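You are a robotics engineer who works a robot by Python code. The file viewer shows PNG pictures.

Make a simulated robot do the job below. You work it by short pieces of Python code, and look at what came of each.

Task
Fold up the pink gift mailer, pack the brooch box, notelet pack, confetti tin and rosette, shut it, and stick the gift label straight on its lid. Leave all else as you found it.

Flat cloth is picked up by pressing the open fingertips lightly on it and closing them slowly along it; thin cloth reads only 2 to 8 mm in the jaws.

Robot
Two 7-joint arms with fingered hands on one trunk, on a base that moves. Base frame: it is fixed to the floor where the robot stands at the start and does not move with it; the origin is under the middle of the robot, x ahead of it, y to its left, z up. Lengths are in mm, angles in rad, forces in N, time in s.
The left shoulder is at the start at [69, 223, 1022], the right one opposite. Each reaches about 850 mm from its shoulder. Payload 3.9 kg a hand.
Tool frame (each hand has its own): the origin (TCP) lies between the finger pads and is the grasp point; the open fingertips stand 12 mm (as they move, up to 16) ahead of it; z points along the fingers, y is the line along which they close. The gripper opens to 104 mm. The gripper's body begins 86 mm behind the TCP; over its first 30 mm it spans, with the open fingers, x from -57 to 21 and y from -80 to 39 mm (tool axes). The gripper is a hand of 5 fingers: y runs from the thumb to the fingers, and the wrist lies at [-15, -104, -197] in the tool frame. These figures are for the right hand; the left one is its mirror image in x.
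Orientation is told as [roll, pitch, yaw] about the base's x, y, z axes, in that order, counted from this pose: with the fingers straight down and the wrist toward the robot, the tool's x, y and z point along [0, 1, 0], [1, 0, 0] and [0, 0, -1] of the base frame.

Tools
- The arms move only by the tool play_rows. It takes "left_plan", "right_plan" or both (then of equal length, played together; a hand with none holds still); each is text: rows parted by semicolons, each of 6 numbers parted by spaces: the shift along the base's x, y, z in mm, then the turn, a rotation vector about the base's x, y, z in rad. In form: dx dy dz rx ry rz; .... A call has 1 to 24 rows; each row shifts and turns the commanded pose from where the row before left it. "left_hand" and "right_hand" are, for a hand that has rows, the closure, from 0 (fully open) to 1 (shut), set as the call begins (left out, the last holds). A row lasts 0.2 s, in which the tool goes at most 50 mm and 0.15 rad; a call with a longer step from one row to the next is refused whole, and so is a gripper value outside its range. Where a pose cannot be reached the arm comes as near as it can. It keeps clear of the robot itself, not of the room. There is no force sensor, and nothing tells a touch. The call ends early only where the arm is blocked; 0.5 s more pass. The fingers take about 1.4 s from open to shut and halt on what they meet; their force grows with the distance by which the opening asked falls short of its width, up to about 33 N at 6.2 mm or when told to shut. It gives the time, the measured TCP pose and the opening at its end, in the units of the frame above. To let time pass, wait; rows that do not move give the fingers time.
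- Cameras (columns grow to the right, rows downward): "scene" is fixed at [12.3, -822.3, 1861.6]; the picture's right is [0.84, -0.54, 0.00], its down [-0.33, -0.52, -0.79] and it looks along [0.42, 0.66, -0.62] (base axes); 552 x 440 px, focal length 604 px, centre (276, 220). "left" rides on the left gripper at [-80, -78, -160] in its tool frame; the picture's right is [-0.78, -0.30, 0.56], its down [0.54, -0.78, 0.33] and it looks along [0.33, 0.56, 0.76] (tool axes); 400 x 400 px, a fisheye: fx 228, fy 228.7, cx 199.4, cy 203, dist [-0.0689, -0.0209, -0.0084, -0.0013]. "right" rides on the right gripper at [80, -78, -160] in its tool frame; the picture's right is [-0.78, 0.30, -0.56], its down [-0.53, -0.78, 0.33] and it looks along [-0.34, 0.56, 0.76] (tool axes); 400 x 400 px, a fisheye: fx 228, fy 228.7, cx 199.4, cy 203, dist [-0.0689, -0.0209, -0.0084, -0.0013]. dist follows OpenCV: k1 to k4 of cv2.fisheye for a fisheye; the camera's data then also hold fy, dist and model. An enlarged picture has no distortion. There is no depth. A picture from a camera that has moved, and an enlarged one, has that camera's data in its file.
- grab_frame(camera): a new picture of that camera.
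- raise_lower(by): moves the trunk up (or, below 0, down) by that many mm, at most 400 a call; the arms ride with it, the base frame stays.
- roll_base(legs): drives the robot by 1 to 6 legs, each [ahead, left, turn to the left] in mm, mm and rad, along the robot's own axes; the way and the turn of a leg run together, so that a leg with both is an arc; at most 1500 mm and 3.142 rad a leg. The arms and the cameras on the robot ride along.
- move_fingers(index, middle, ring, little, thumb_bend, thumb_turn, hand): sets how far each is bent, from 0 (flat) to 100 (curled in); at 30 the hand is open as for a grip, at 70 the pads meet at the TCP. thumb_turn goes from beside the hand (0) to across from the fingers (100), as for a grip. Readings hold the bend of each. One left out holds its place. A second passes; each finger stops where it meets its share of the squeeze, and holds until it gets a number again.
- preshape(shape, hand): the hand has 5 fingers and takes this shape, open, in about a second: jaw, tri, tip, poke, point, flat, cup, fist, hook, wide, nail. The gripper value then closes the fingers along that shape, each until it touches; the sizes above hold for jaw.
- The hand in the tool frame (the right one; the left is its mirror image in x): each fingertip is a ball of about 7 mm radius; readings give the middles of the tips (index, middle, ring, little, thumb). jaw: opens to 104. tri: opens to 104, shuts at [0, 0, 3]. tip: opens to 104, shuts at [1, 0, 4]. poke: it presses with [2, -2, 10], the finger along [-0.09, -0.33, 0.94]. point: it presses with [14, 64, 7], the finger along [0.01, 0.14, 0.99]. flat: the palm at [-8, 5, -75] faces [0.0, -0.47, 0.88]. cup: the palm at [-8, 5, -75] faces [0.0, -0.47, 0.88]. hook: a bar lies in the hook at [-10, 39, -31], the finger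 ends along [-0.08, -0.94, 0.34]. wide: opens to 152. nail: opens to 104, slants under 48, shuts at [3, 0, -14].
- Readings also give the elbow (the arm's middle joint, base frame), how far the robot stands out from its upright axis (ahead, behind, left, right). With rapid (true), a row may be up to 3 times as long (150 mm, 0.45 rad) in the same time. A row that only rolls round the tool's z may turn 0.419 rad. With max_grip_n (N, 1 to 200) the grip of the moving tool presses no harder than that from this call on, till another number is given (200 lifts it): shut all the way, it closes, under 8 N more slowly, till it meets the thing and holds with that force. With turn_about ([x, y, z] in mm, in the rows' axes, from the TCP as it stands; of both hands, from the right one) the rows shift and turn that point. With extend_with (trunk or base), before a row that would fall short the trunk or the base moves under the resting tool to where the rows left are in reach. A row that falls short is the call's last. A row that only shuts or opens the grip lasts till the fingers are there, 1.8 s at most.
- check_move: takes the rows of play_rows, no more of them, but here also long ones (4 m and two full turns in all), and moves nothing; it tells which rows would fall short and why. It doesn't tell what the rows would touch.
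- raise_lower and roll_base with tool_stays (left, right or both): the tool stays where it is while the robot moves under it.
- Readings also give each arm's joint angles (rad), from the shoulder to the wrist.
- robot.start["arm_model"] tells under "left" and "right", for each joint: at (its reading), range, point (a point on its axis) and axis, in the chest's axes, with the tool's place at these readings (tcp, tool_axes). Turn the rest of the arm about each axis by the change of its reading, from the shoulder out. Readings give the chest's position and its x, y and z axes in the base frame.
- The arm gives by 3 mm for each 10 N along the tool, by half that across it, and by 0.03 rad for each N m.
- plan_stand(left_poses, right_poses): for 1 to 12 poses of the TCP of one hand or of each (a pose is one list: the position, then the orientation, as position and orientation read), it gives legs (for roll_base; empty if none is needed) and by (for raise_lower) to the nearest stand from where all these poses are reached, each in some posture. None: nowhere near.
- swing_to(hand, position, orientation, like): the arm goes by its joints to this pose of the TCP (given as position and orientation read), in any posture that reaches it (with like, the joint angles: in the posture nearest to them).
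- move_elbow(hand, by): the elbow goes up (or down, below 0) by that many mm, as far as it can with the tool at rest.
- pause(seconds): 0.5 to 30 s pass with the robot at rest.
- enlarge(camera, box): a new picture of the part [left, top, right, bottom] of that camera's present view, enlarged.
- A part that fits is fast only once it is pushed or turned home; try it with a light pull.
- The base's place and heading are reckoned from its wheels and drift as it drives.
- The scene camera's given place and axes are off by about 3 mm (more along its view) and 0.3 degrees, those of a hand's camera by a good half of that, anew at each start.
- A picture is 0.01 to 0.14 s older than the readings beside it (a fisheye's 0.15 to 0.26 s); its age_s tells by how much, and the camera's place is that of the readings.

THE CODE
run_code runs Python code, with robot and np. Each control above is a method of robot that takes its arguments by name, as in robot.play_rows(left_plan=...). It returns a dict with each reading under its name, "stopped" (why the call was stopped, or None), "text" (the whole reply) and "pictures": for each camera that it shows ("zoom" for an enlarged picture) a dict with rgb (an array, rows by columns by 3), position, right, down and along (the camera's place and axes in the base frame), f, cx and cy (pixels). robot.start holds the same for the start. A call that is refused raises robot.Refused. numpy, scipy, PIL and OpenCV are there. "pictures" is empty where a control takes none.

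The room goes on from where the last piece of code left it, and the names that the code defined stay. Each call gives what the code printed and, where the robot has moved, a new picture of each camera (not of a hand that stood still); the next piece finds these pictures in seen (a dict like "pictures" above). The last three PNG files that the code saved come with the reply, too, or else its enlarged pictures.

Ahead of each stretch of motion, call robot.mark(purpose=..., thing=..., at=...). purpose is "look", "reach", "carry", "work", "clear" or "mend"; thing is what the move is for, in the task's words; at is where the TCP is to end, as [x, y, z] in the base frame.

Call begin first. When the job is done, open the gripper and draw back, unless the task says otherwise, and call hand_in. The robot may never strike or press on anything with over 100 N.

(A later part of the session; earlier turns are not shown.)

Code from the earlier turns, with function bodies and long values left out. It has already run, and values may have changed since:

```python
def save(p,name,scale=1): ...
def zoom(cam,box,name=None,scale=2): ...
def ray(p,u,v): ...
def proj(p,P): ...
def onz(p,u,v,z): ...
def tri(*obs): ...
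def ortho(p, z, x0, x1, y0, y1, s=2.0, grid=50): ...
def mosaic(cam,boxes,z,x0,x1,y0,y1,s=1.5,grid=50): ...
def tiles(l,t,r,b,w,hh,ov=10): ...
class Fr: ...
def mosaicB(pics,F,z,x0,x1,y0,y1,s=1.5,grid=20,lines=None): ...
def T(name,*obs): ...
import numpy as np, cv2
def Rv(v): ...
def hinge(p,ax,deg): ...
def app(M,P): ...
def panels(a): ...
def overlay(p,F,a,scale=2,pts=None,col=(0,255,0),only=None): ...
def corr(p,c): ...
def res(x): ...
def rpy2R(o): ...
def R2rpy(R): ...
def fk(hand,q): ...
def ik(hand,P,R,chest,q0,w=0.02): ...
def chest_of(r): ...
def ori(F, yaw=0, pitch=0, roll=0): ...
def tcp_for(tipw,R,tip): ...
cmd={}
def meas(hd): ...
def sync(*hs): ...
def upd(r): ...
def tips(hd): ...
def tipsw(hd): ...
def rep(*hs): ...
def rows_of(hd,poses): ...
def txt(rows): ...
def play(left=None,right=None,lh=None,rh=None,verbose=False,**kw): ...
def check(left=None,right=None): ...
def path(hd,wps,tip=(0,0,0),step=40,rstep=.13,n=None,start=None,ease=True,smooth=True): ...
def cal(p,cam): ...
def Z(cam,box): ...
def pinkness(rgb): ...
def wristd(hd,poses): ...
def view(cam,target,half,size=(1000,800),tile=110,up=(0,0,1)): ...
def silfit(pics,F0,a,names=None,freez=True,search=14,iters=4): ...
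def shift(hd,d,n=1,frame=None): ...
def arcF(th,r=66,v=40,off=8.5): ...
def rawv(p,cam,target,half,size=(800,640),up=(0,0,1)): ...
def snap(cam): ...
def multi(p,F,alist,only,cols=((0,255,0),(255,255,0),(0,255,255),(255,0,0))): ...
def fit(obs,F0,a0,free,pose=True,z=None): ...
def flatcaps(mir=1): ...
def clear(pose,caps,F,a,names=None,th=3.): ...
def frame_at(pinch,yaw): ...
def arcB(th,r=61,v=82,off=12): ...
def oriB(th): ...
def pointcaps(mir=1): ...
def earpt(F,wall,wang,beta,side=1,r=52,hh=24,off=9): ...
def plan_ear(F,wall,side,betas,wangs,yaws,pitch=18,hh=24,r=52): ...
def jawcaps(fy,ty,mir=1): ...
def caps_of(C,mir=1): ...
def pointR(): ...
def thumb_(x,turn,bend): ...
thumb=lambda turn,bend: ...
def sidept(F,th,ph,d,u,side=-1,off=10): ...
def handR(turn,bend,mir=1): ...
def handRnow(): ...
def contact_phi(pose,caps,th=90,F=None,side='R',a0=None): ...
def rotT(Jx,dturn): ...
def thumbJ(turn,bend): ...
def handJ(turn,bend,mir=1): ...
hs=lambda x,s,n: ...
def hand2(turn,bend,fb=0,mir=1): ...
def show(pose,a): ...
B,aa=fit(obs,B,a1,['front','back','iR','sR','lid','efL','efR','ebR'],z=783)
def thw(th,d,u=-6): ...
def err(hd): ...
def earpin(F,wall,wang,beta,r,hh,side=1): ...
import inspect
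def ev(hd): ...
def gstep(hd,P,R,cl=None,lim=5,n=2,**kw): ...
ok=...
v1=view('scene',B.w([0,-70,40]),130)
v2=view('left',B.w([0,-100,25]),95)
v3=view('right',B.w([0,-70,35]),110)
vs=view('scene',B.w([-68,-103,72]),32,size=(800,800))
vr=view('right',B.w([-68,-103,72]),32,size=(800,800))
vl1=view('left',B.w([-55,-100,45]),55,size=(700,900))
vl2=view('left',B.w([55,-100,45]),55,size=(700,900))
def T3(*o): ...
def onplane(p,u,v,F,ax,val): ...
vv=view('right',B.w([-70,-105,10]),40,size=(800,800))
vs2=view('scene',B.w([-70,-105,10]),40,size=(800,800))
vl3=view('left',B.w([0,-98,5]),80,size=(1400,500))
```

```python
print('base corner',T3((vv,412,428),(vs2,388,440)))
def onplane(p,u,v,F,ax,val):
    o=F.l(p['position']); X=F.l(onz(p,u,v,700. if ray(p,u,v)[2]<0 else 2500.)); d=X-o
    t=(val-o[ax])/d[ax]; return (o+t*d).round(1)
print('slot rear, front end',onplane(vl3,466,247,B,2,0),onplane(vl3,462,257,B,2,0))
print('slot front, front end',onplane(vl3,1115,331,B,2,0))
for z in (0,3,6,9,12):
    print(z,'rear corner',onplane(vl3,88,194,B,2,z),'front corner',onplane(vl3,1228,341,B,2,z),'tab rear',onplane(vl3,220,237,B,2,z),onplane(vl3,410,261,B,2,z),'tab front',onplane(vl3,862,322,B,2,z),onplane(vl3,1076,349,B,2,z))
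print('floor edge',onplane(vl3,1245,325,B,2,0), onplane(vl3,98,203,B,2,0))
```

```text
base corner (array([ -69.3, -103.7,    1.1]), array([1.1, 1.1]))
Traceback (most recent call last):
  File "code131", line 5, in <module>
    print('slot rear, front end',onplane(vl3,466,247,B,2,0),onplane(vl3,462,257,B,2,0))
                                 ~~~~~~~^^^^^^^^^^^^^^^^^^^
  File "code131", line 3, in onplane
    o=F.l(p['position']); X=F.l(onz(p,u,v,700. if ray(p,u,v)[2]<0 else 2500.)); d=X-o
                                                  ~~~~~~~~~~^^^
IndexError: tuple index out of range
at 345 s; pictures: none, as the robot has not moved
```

```python
def onplane(p,u,v,F,ax,val):
    o_,d_=ray(p,u,v); o=F.l(o_); d=F.l(o_+d_*100)-o
    t=(val-o[ax])/d[ax]; return (o+t*d).round(1)
print('slot rear, front end',onplane(vl3,466,247,B,2,0),onplane(vl3,462,257,B,2,0))
print('slot front, front end',onplane(vl3,1115,331,B,2,0))
for z in (0,3,6,9,12):
    print(z,'rear corner',onplane(vl3,88,194,B,2,z),'front corner',onplane(vl3,1228,341,B,2,z),'tab rear',onplane(vl3,220,237,B,2,z),onplane(vl3,410,261,B,2,z),'tab front',onplane(vl3,862,322,B,2,z),onplane(vl3,1076,349,B,2,z))
print('floor edge',onplane(vl3,1245,325,B,2,0), onplane(vl3,98,203,B,2,0))
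print(B.l(tipsw('right')).round(1))
```

```text
slot rear, front end [  29.4 -100.6    0. ] [ 29.  -98.1   0. ]
slot front, front end [ -47.5 -100.8    0. ]
0 rear corner [  78.6 -101.5    0. ] front corner [ -60.  -101.9    0. ] tab rear [ 58.4 -95.2   0. ] [ 34.5 -95.5   0. ] tab front [-19.8 -95.2   0. ] [-44.  -95.5   0. ]
3 rear corner [ 75.7 -96.    3. ] front corner [-60.5 -96.4   3. ] tab rear [ 55.9 -89.8   3. ] [ 32.4 -90.1   3. ] tab front [-20.9 -89.8   3. ] [-44.8 -90.1   3. ]
6 rear corner [ 72.7 -90.5   6. ] front corner [-60.9 -90.9   6. ] tab rear [ 53.3 -84.4   6. ] [ 30.2 -84.6   6. ] tab front [-22.1 -84.4   6. ] [-45.5 -84.7   6. ]
9 rear corner [ 69.8 -85.    9. ] front corner [-61.4 -85.4   9. ] tab rear [ 50.7 -79.    9. ] [ 28.1 -79.2   9. ] tab front [-23.3 -79.    9. ] [-46.2 -79.3   9. ]
12 rear corner [ 66.8 -79.5  12. ] front corner [-61.8 -79.8  12. ] tab rear [ 48.1 -73.6  12. ] [ 25.9 -73.8  12. ] tab front [-24.5 -73.6  12. ] [-47.  -73.9  12. ]
floor edge [ -61.4 -106.2    0. ] [ 76.4 -99.6   0. ]
[[ -10.8  -82.3   27.5]
 [   6.3  -82.    28.2]
 [  22.1  -81.9   32.8]
 [  38.1  -83.    43.6]
 [  -5.4 -107.3   31. ]]
at 345 s; pictures: none, as the robot has not moved
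```

```python
print('back wall top right',onplane(vl2,185,225,B,1,-102.5),'mid',onplane(vl2,205,500,B,1,-102.5),'low',onplane(vl2,222,680,B,1,-102.5))
print('ear top',onplane(vl2,195,237,B,1,-101.5),onplane(vl2,220,240,B,1,-101.5),'inner top rear',onplane(vl2,227,200,B,1,-97))
print('front ear top',onplane(vl1,1115-700,256,B,1,-101),onplane(vl1,1160-700,261,B,1,-101))
z1=view('left',B.w([72,-100,75]),22,size=(700,700)); z2=view('left',B.w([-68,-100,75]),22,size=(700,700)); save(np.hstack([z1['rgb'],z2['rgb']]),'a.png')
z3=view('right',B.w([-66,-100,78]),14,size=(700,700)); z4=view('scene',B.w([-66,-100,78]),16,size=(700,700)); save(np.hstack([z3['rgb'],z4['rgb']]),'b.png')
```

```text
back wall top right [  84.9 -102.5   77.6] mid [  82.5 -102.5   31.3] low [  80.  -102.5   -1. ]
ear top [  82.6 -101.5   76.1] [  78.2 -101.5   76.1] inner top rear [ 74.4 -97.   83.9]
front ear top [ -64.8 -101.    76.6] [ -71.6 -101.    76. ]
at 345 s; pictures: a.png, b.png
```

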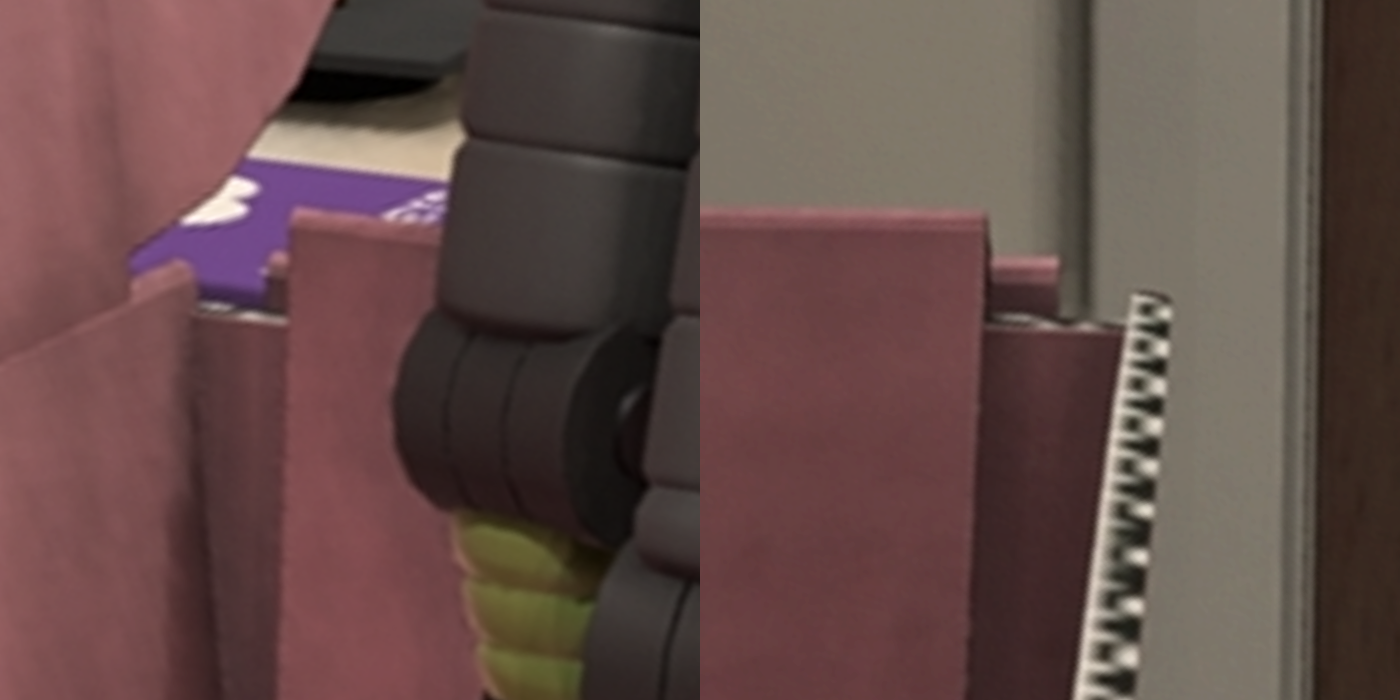

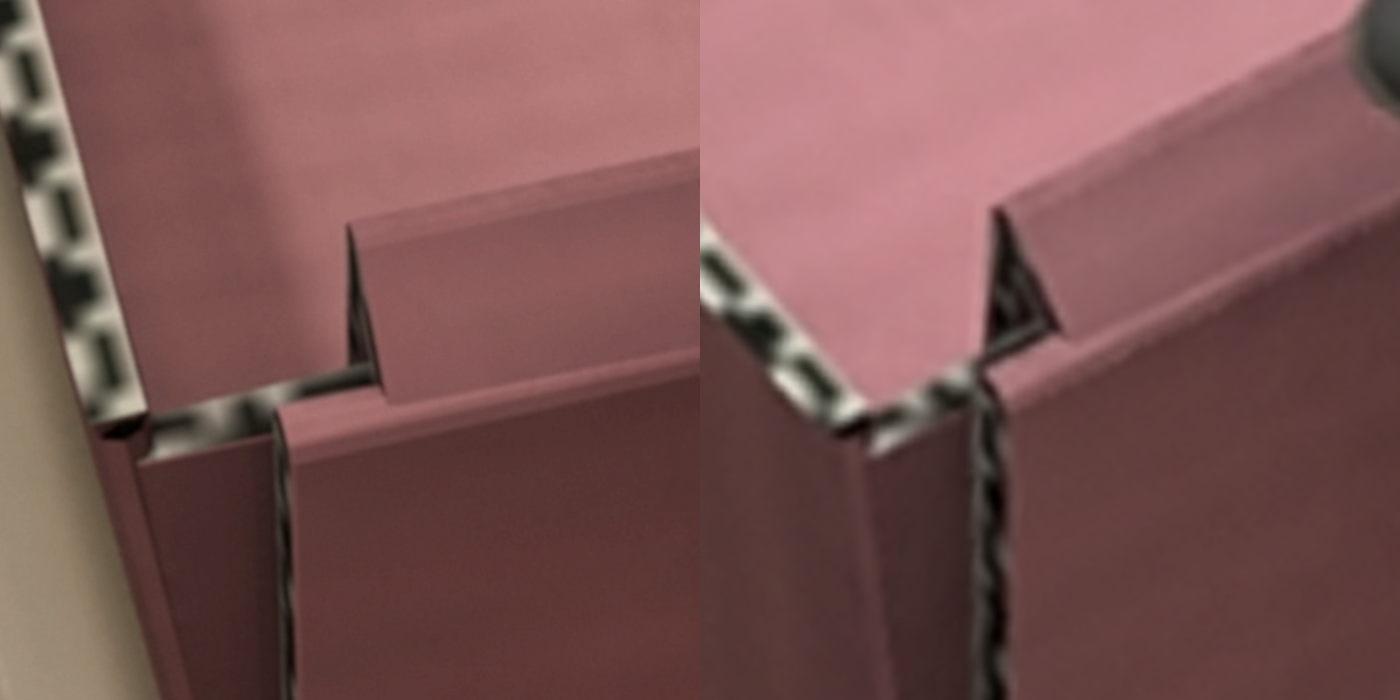

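```python
ok=gstep('right',B.w([-5,-102,29]),ori(B,90,2),1.0,n=3,max_grip_n=200)
rep('left')
def look3():
    z3=view('right',B.w([-66,-100,78]),24,size=(600,600)); z4=view('scene',B.w([-66,-100,78]),26,size=(600,600)); save(np.hstack([z3['rgb'],z4['rgb']]),'a.png')
    v2=view('left',B.w([0,-100,35]),95,size=(1200,800)); save(v2['rgb'],'b.png'); return v2
v2=look3()
```

```text
right t None err [ 0.6 -1.1  1.2] gap 15.4 bend [65.0, 64.0, 64.0, 66.0, 67.0, 100.0] tips [[-10.0, -89.0, 27.0], [5.0, -87.0, 27.0], [-5.0, -106.0, 31.0]]
left TCP(T) [-41.3  86.2  26.4] err [-1.6 -1.   3. ] rot mrad [-1.4 -2.3 -4.1] gap 0.1 q [1.22, 0.66, -1.7, 1.52, 1.82, -0.69, -1.22] elbow [-232.3  410.8  331.1]
    tips(T) [[-46.4, 83.8, 22.6], [-29.9, 79.6, 25.8], [-16.4, 79.1, 32.6], [-2.4, 77.7, 47.8], [-38.7, 93.8, 25.0]] bend [71.0, 71.0, 71.0, 72.0, 68.0, 100.0]
at 346 s; pictures: scene, right, a.png, b.png
```

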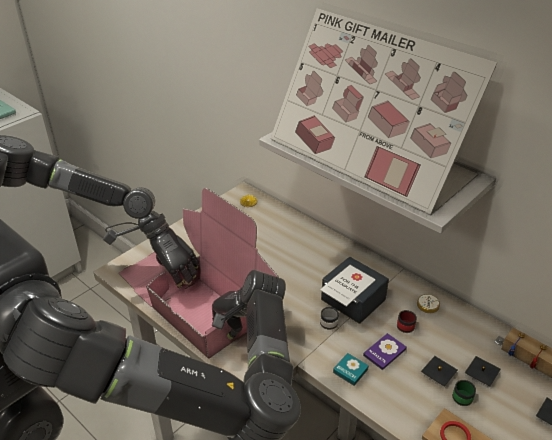

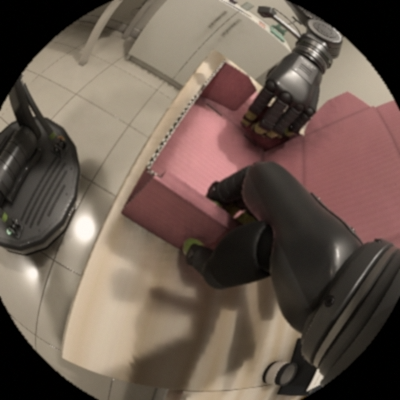

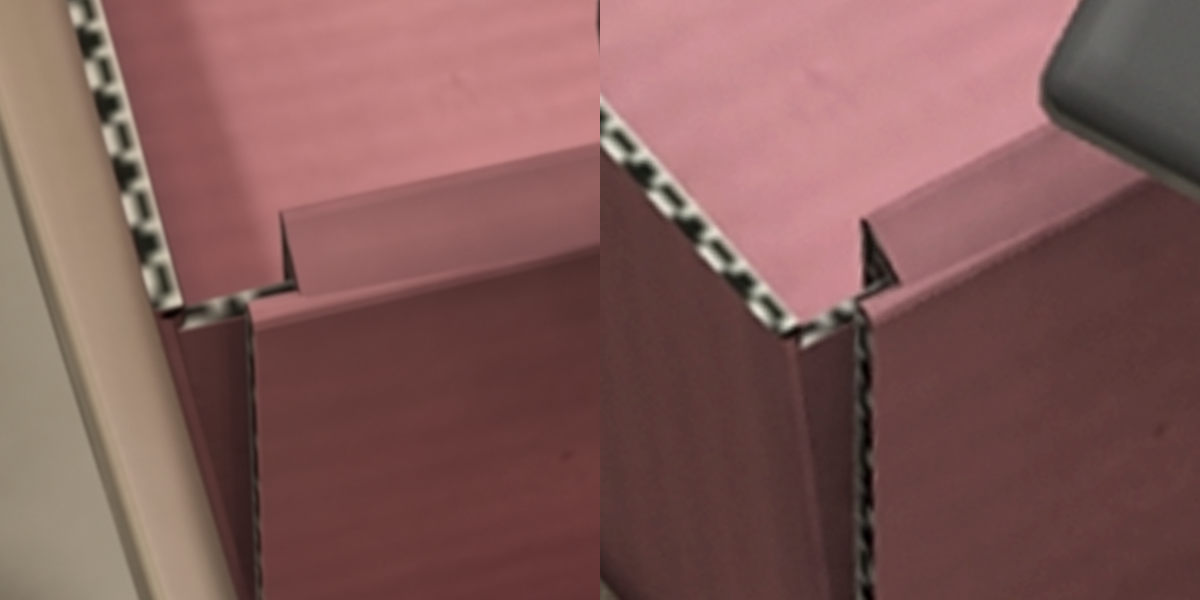

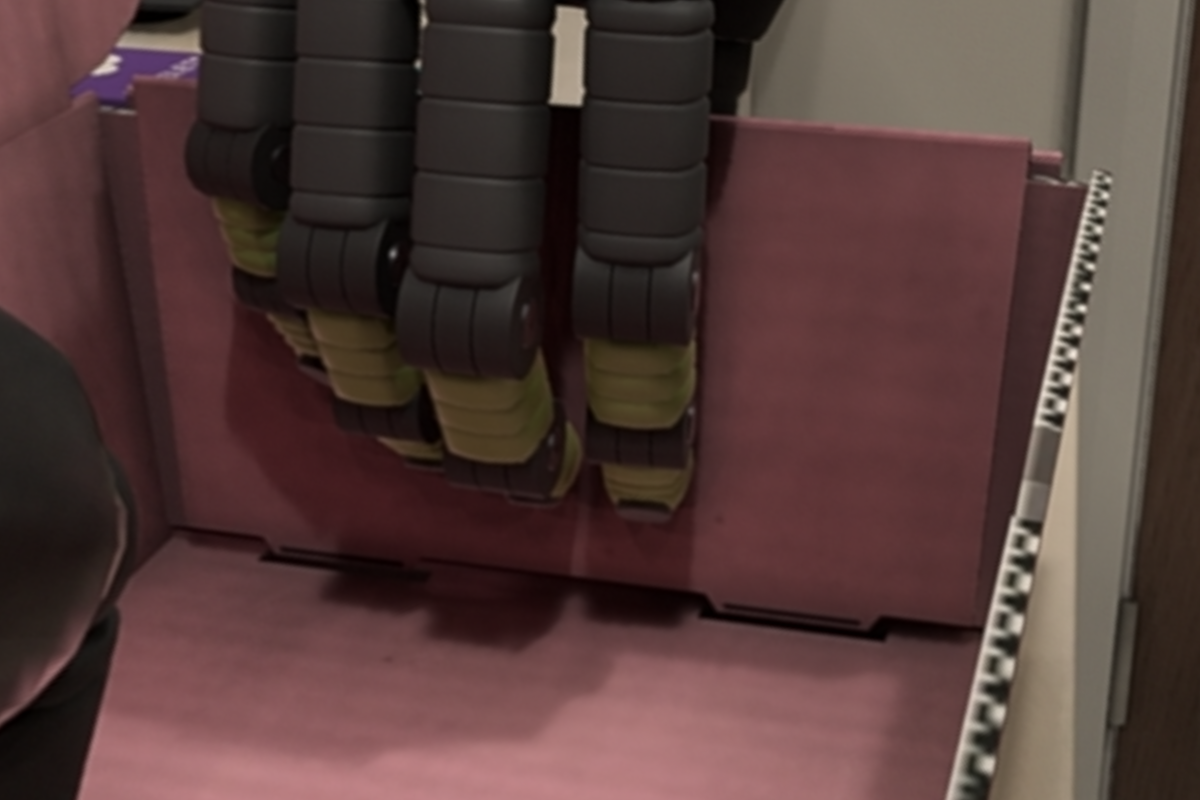

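```python
vl3=view('left',B.w([0,-98,3]),70,size=(1400,350)); 
ok=gstep('right',B.w([-5,-102,25]),ori(B,90,5),None,n=3,lim=6)
rep('left')
v2=look3()
vl4=view('left',B.w([0,-98,3]),70,size=(1400,350)); save(np.vstack([vl3['rgb'],vl4['rgb']]),'c.png')
```

```text
right t None err [-0.1 -0.   4.7] gap 15.4 bend [65.0, 65.0, 65.0, 66.0, 67.0, 100.0] tips [[-10.0, -87.0, 25.0], [4.0, -86.0, 26.0], [-5.0, -105.0, 31.0]]
left TCP(T) [-41.3  86.3  26.4] err [-1.5 -0.9  3. ] rot mrad [-1.4 -2.3 -4.1] gap 0.1 q [1.22, 0.66, -1.69, 1.52, 1.82, -0.69, -1.22] elbow [-232.3  410.8  331.1]
    tips(T) [[-46.0, 83.2, 22.8], [-29.9, 79.7, 25.8], [-16.4, 79.2, 32.6], [-3.1, 77.6, 48.1], [-38.7, 93.9, 25.0]] bend [71.0, 71.0, 71.0, 72.0, 68.0, 100.0]
at 347 s; pictures: scene, a.png, b.png, c.png
```

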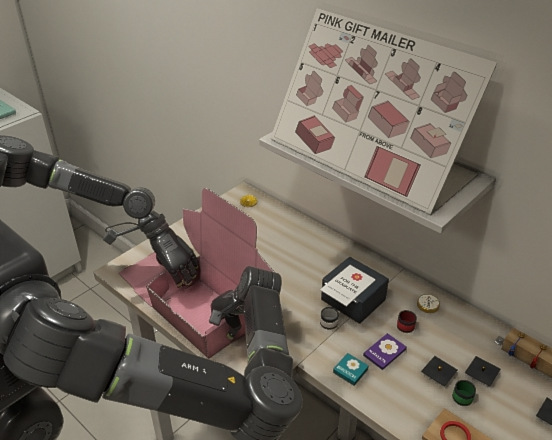

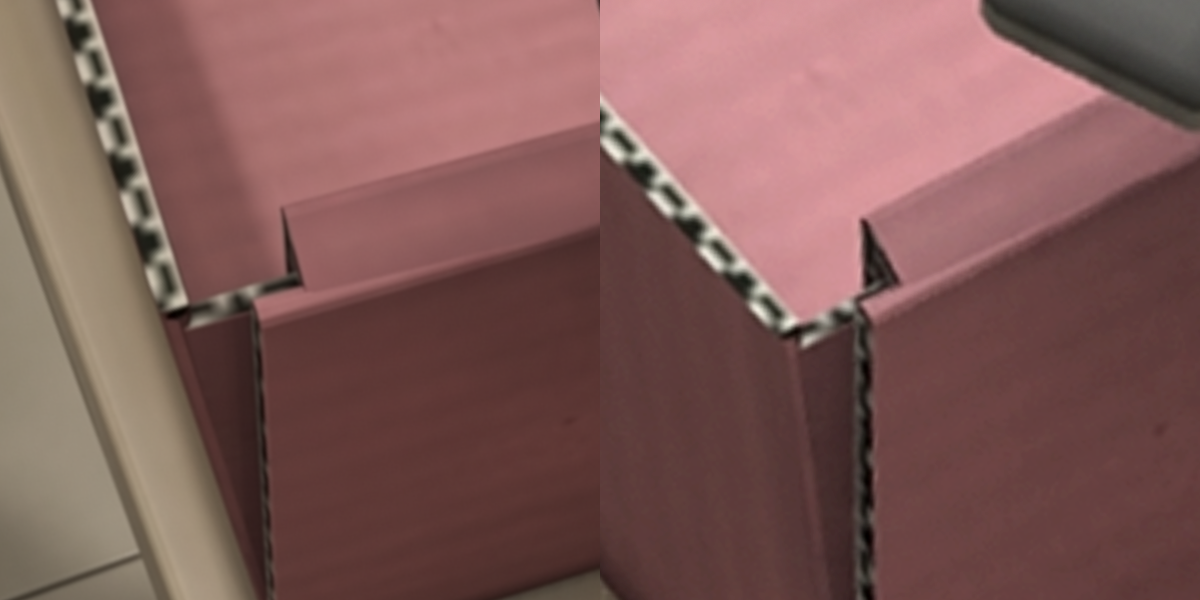

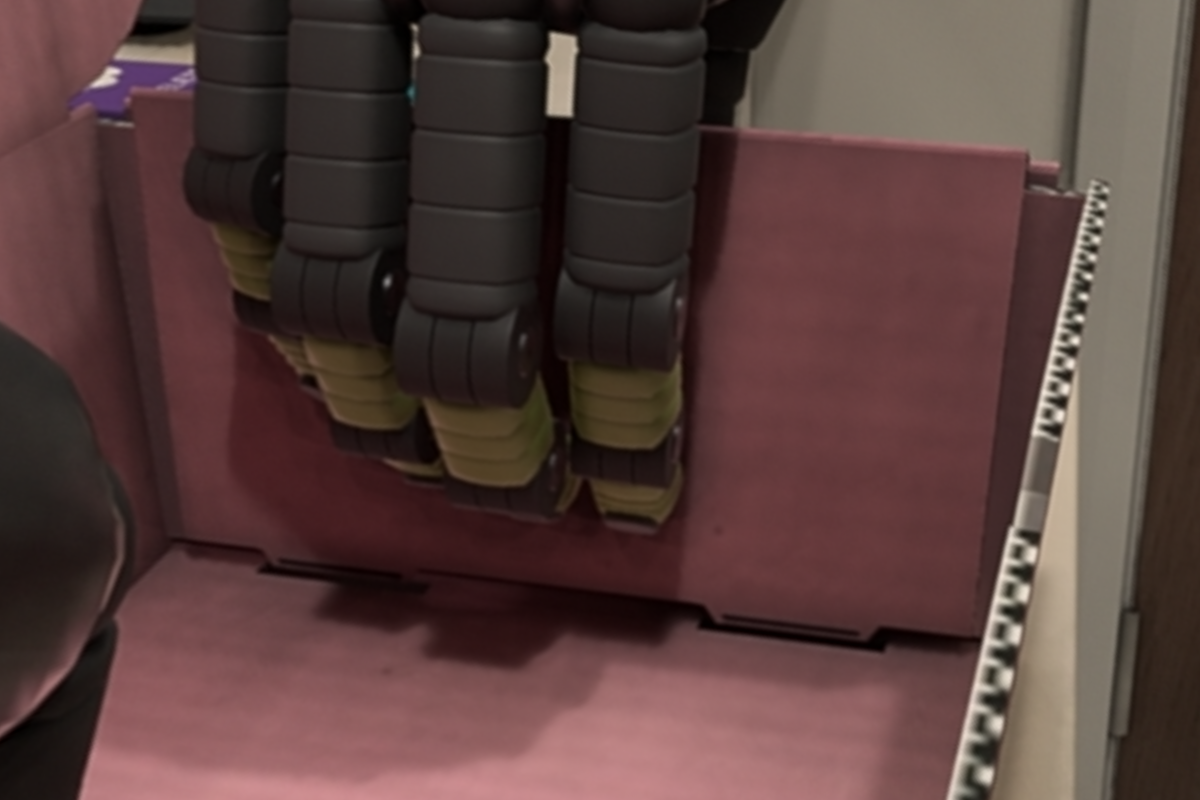

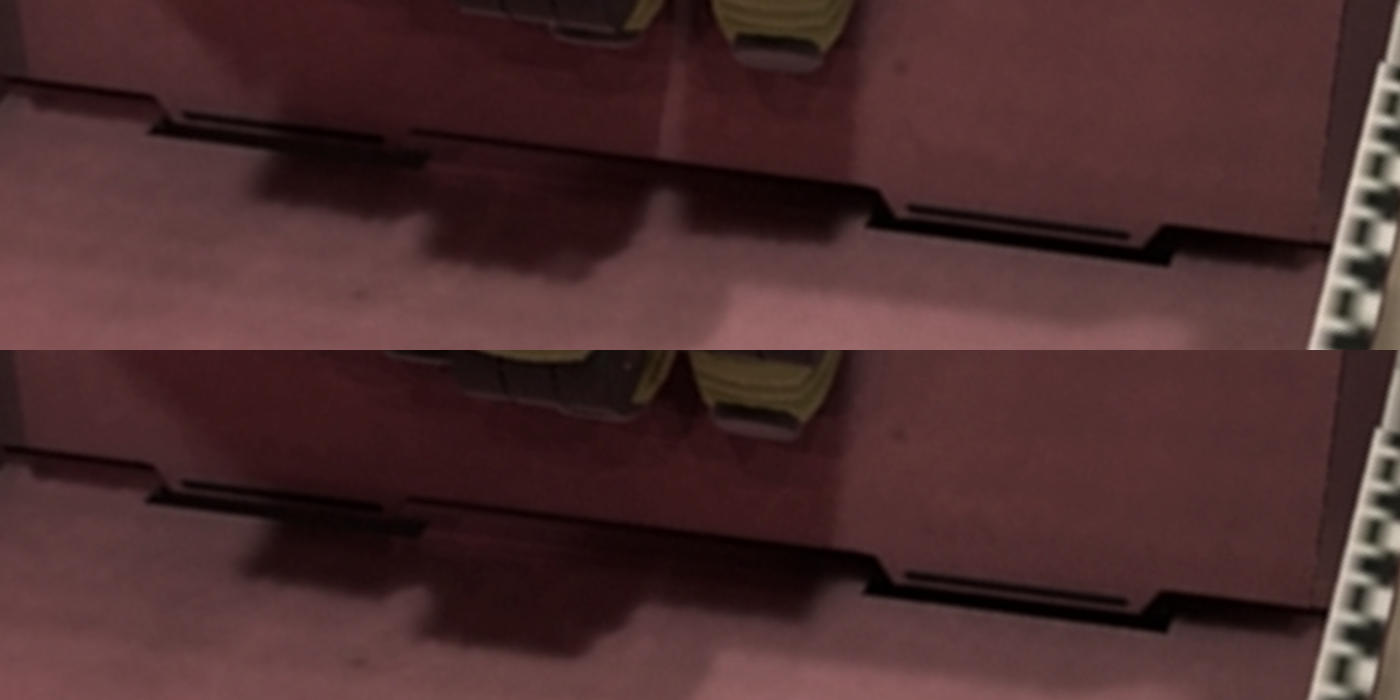

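```python
robot.mark(purpose="work",thing="pink gift mailer, back wall upright",at=B.w([17,116,20]).round().tolist())
print(B.l(cmd['left'][0]))
PL=cmd['left'][0]+B.R@np.array([0,0,-5.5])
r=play(left=path('left',[(PL,None)],n=4,ease=False),right=path('right',[(B.w([-5,-102,26]),ori(B,90,3))],n=4,ease=False),rh=1.0,max_grip_n=12)
rep('left','right')
v2=look3()
```

```text
[ 18.3 115.8  22.4]
left TCP(T) [-42.5  87.6  24.2] err [-2.7  0.4  6.3] rot mrad [-1.3 -1.4  2.9] gap 0.9 q [1.21, 0.65, -1.69, 1.51, 1.82, -0.69, -1.22] elbow [-232.3  407.8  330.4]
    tips(T) [[-50.3, 86.8, 20.5], [-33.1, 82.1, 22.8], [-17.6, 80.6, 30.3], [-4.2, 79.1, 45.9], [-37.6, 97.3, 21.7]] bend [72.0, 71.0, 71.0, 72.0, 68.0, 100.0]
right TCP(T) [ -79.2 -125.5   30. ] err [-0.8  2.8  3. ] rot mrad [  3.6 -10.3   0.1] gap 15.1 q [0.86, 0.75, -1.18, 1.65, 1.47, -1.03, -0.82] elbow [-289.7 -431.5  269.3]
    tips(T) [[-83.7, -111.3, 26.3], [-67.6, -111.8, 27.1], [-51.2, -112.4, 31.1], [-35.5, -114.6, 41.5], [-80.8, -131.5, 29.4]] bend [66.0, 65.0, 65.0, 67.0, 66.0, 100.0]
at 349 s; pictures: scene, a.png, b.png
```

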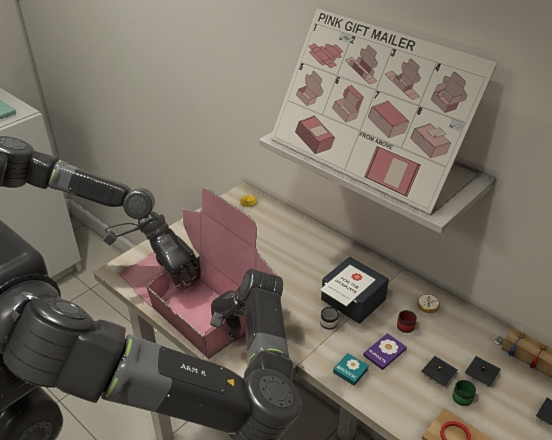

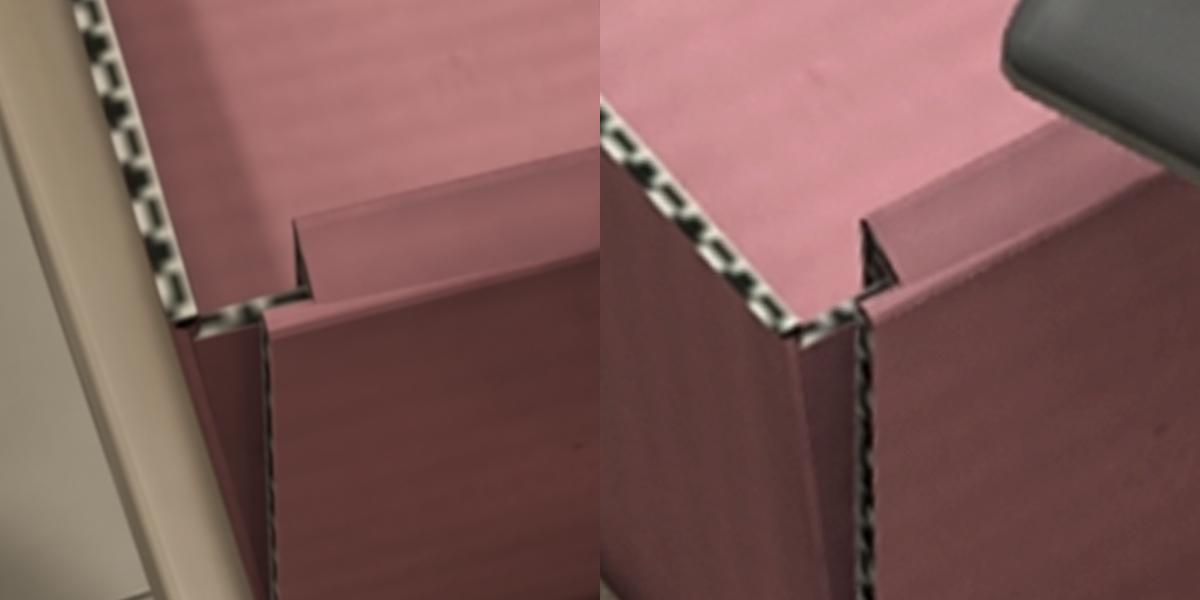

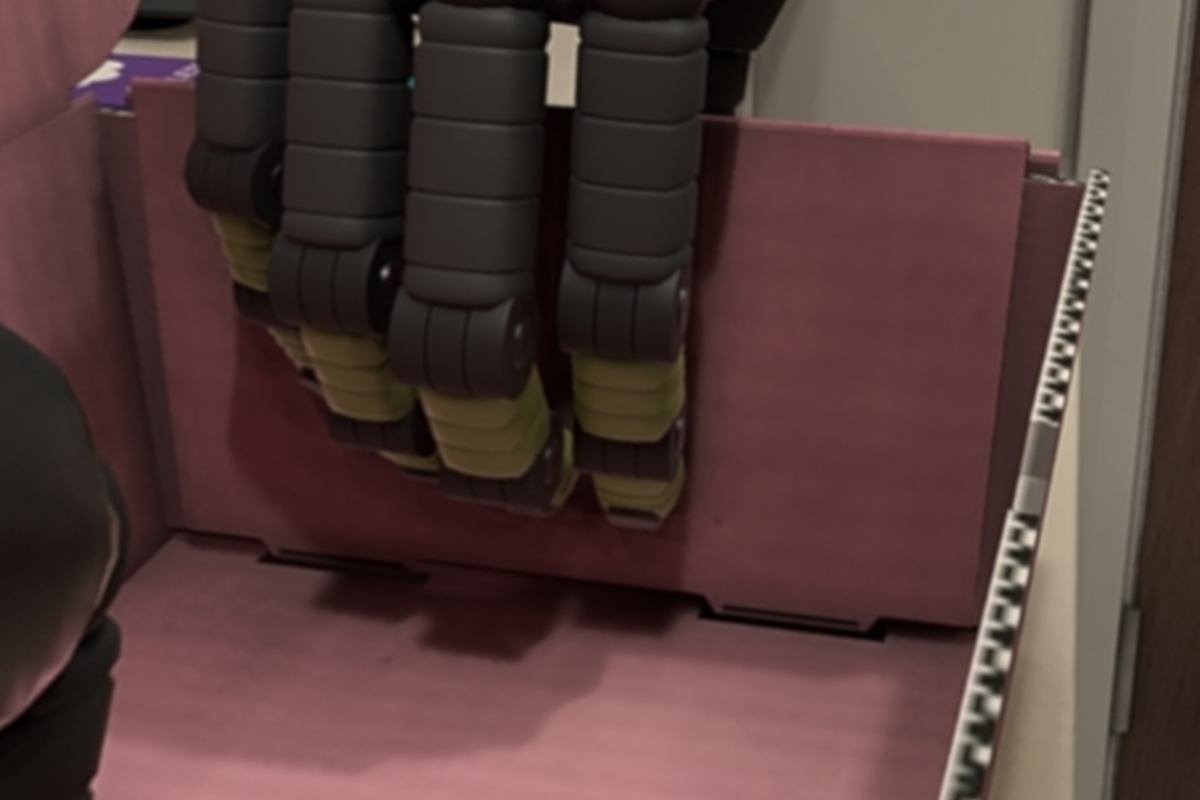

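```python
r=play(right=path('right',[(B.w([-5,-99.5,28]),ori(B,90,2))],n=3,ease=False),rh=0.78)
rep('left','right')
v2=look3()
```

```text
left TCP(T) [-41.8  86.5  21.5] err [-2.  -0.8  3.6] rot mrad [ 2.2  1.1 -3.1] gap 1.5 q [1.21, 0.65, -1.7, 1.51, 1.82, -0.68, -1.23] elbow [-233.2  409.3  331.9]
    tips(T) [[-48.0, 85.2, 18.2], [-32.4, 80.9, 20.1], [-15.9, 77.1, 27.1], [-3.9, 76.1, 43.2], [-36.8, 96.1, 19.0]] bend [71.0, 71.0, 71.0, 72.0, 68.0, 100.0]
right TCP(T) [ -77.2 -126.5   30.4] err [ 1.  -0.6  1.4] rot mrad [ -1.8  -9.9 -10.1] gap 21.5 q [0.85, 0.75, -1.17, 1.65, 1.47, -1.02, -0.82] elbow [-292.4 -430.1  271.3]
    tips(T) [[-81.5, -107.4, 25.7], [-64.7, -108.3, 26.8], [-48.8, -109.7, 31.3], [-34.1, -111.6, 42.2], [-78.1, -136.5, 29.9]] bend [62.0, 62.0, 62.0, 64.0, 65.0, 100.0]
at 350 s; pictures: scene, right, left, a.png, b.png
```

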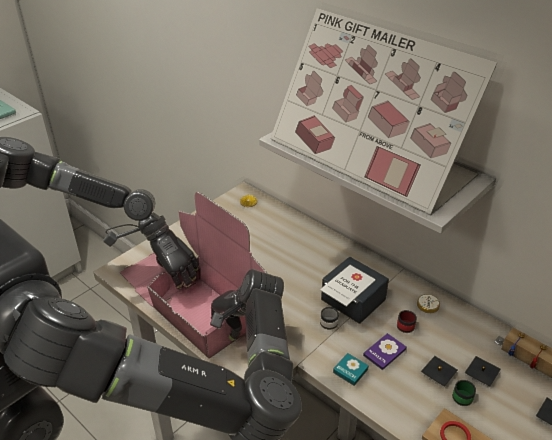

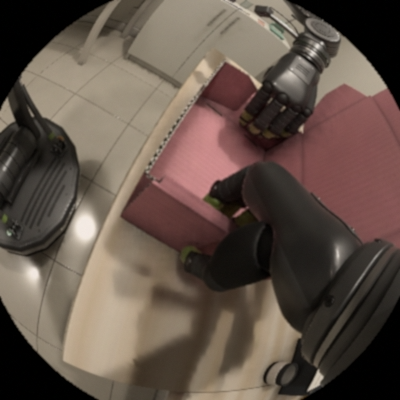

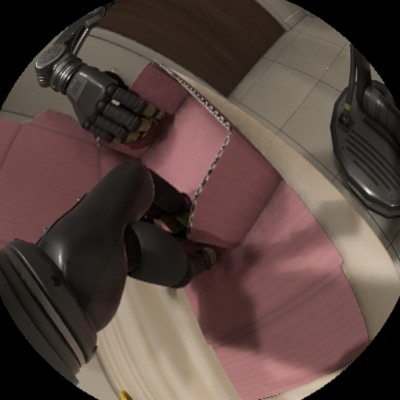

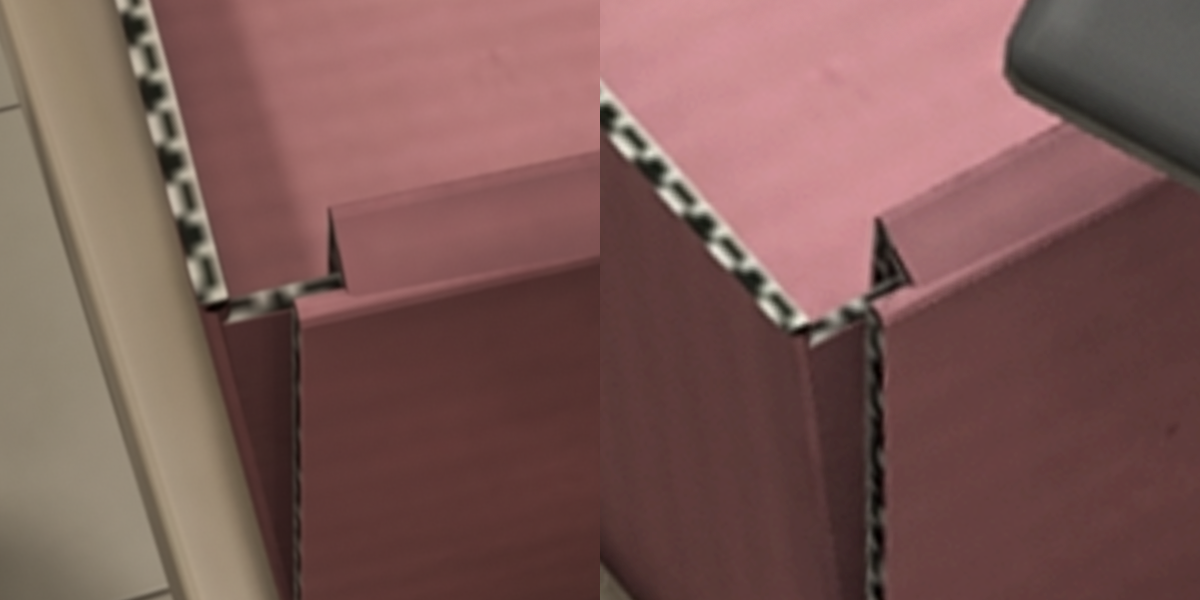

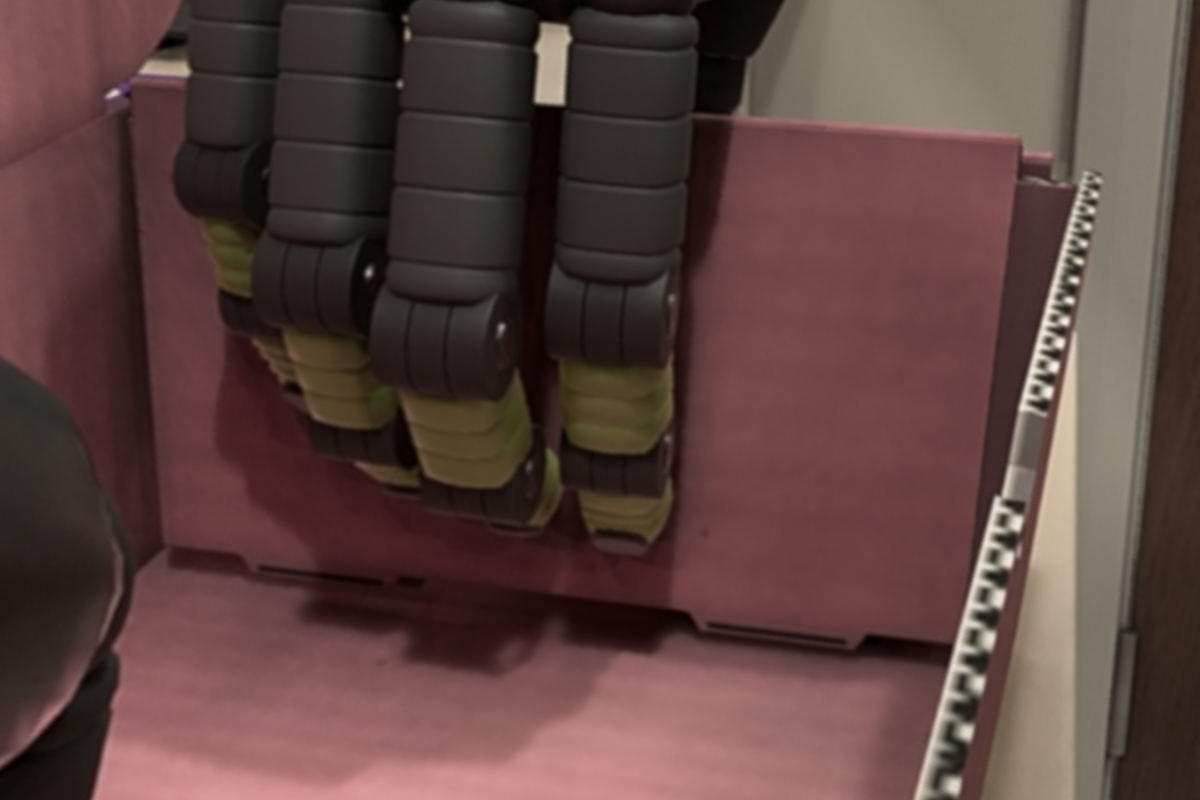

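```python
robot.mark(purpose="work",thing="pink gift mailer, right side wall top",at=B.w([-5,-100,16]).round().tolist())
ok=gstep('right',B.w([-5,-99.5,21]),ori(B,90,-7),None,n=3,lim=4.2)
if ok: ok=gstep('right',B.w([-5,-99.5,17]),ori(B,90,-7),None,n=1,lim=4.2)
rep('left')
v2=look3()
v3=view('right',B.w([0,-98,85]),70); save(v3['rgb'],'c.png')
```

```text
right t None err [ 1.5 -0.1  1. ] gap 22.4 bend [62.0, 62.0, 62.0, 64.0, 65.0, 100.0] tips [[-9.0, -81.0, 21.0], [8.0, -80.0, 21.0], [-4.0, -109.0, 20.0]]
right t None err [ 0.7 -0.   1.2] gap 20.5 bend [64.0, 64.0, 63.0, 64.0, 65.0, 100.0] tips [[-11.0, -81.0, 17.0], [6.0, -84.0, 17.0], [-4.0, -109.0, 16.0]]
left TCP(T) [-40.3  87.4  20.9] err [-0.5  0.2  3. ] rot mrad [ 1.9 -0.9 -4.1] gap 0.0 q [1.21, 0.65, -1.7, 1.51, 1.82, -0.68, -1.23] elbow [-230.5  407.4  331.3]
    tips(T) [[-47.0, 85.2, 16.6], [-30.9, 81.9, 19.5], [-14.5, 78.9, 26.8], [-2.8, 78.1, 41.4], [-37.2, 96.4, 18.1]] bend [71.0, 71.0, 71.0, 71.0, 69.0, 100.0]
at 352 s; pictures: scene, right, a.png, b.png, c.png
```

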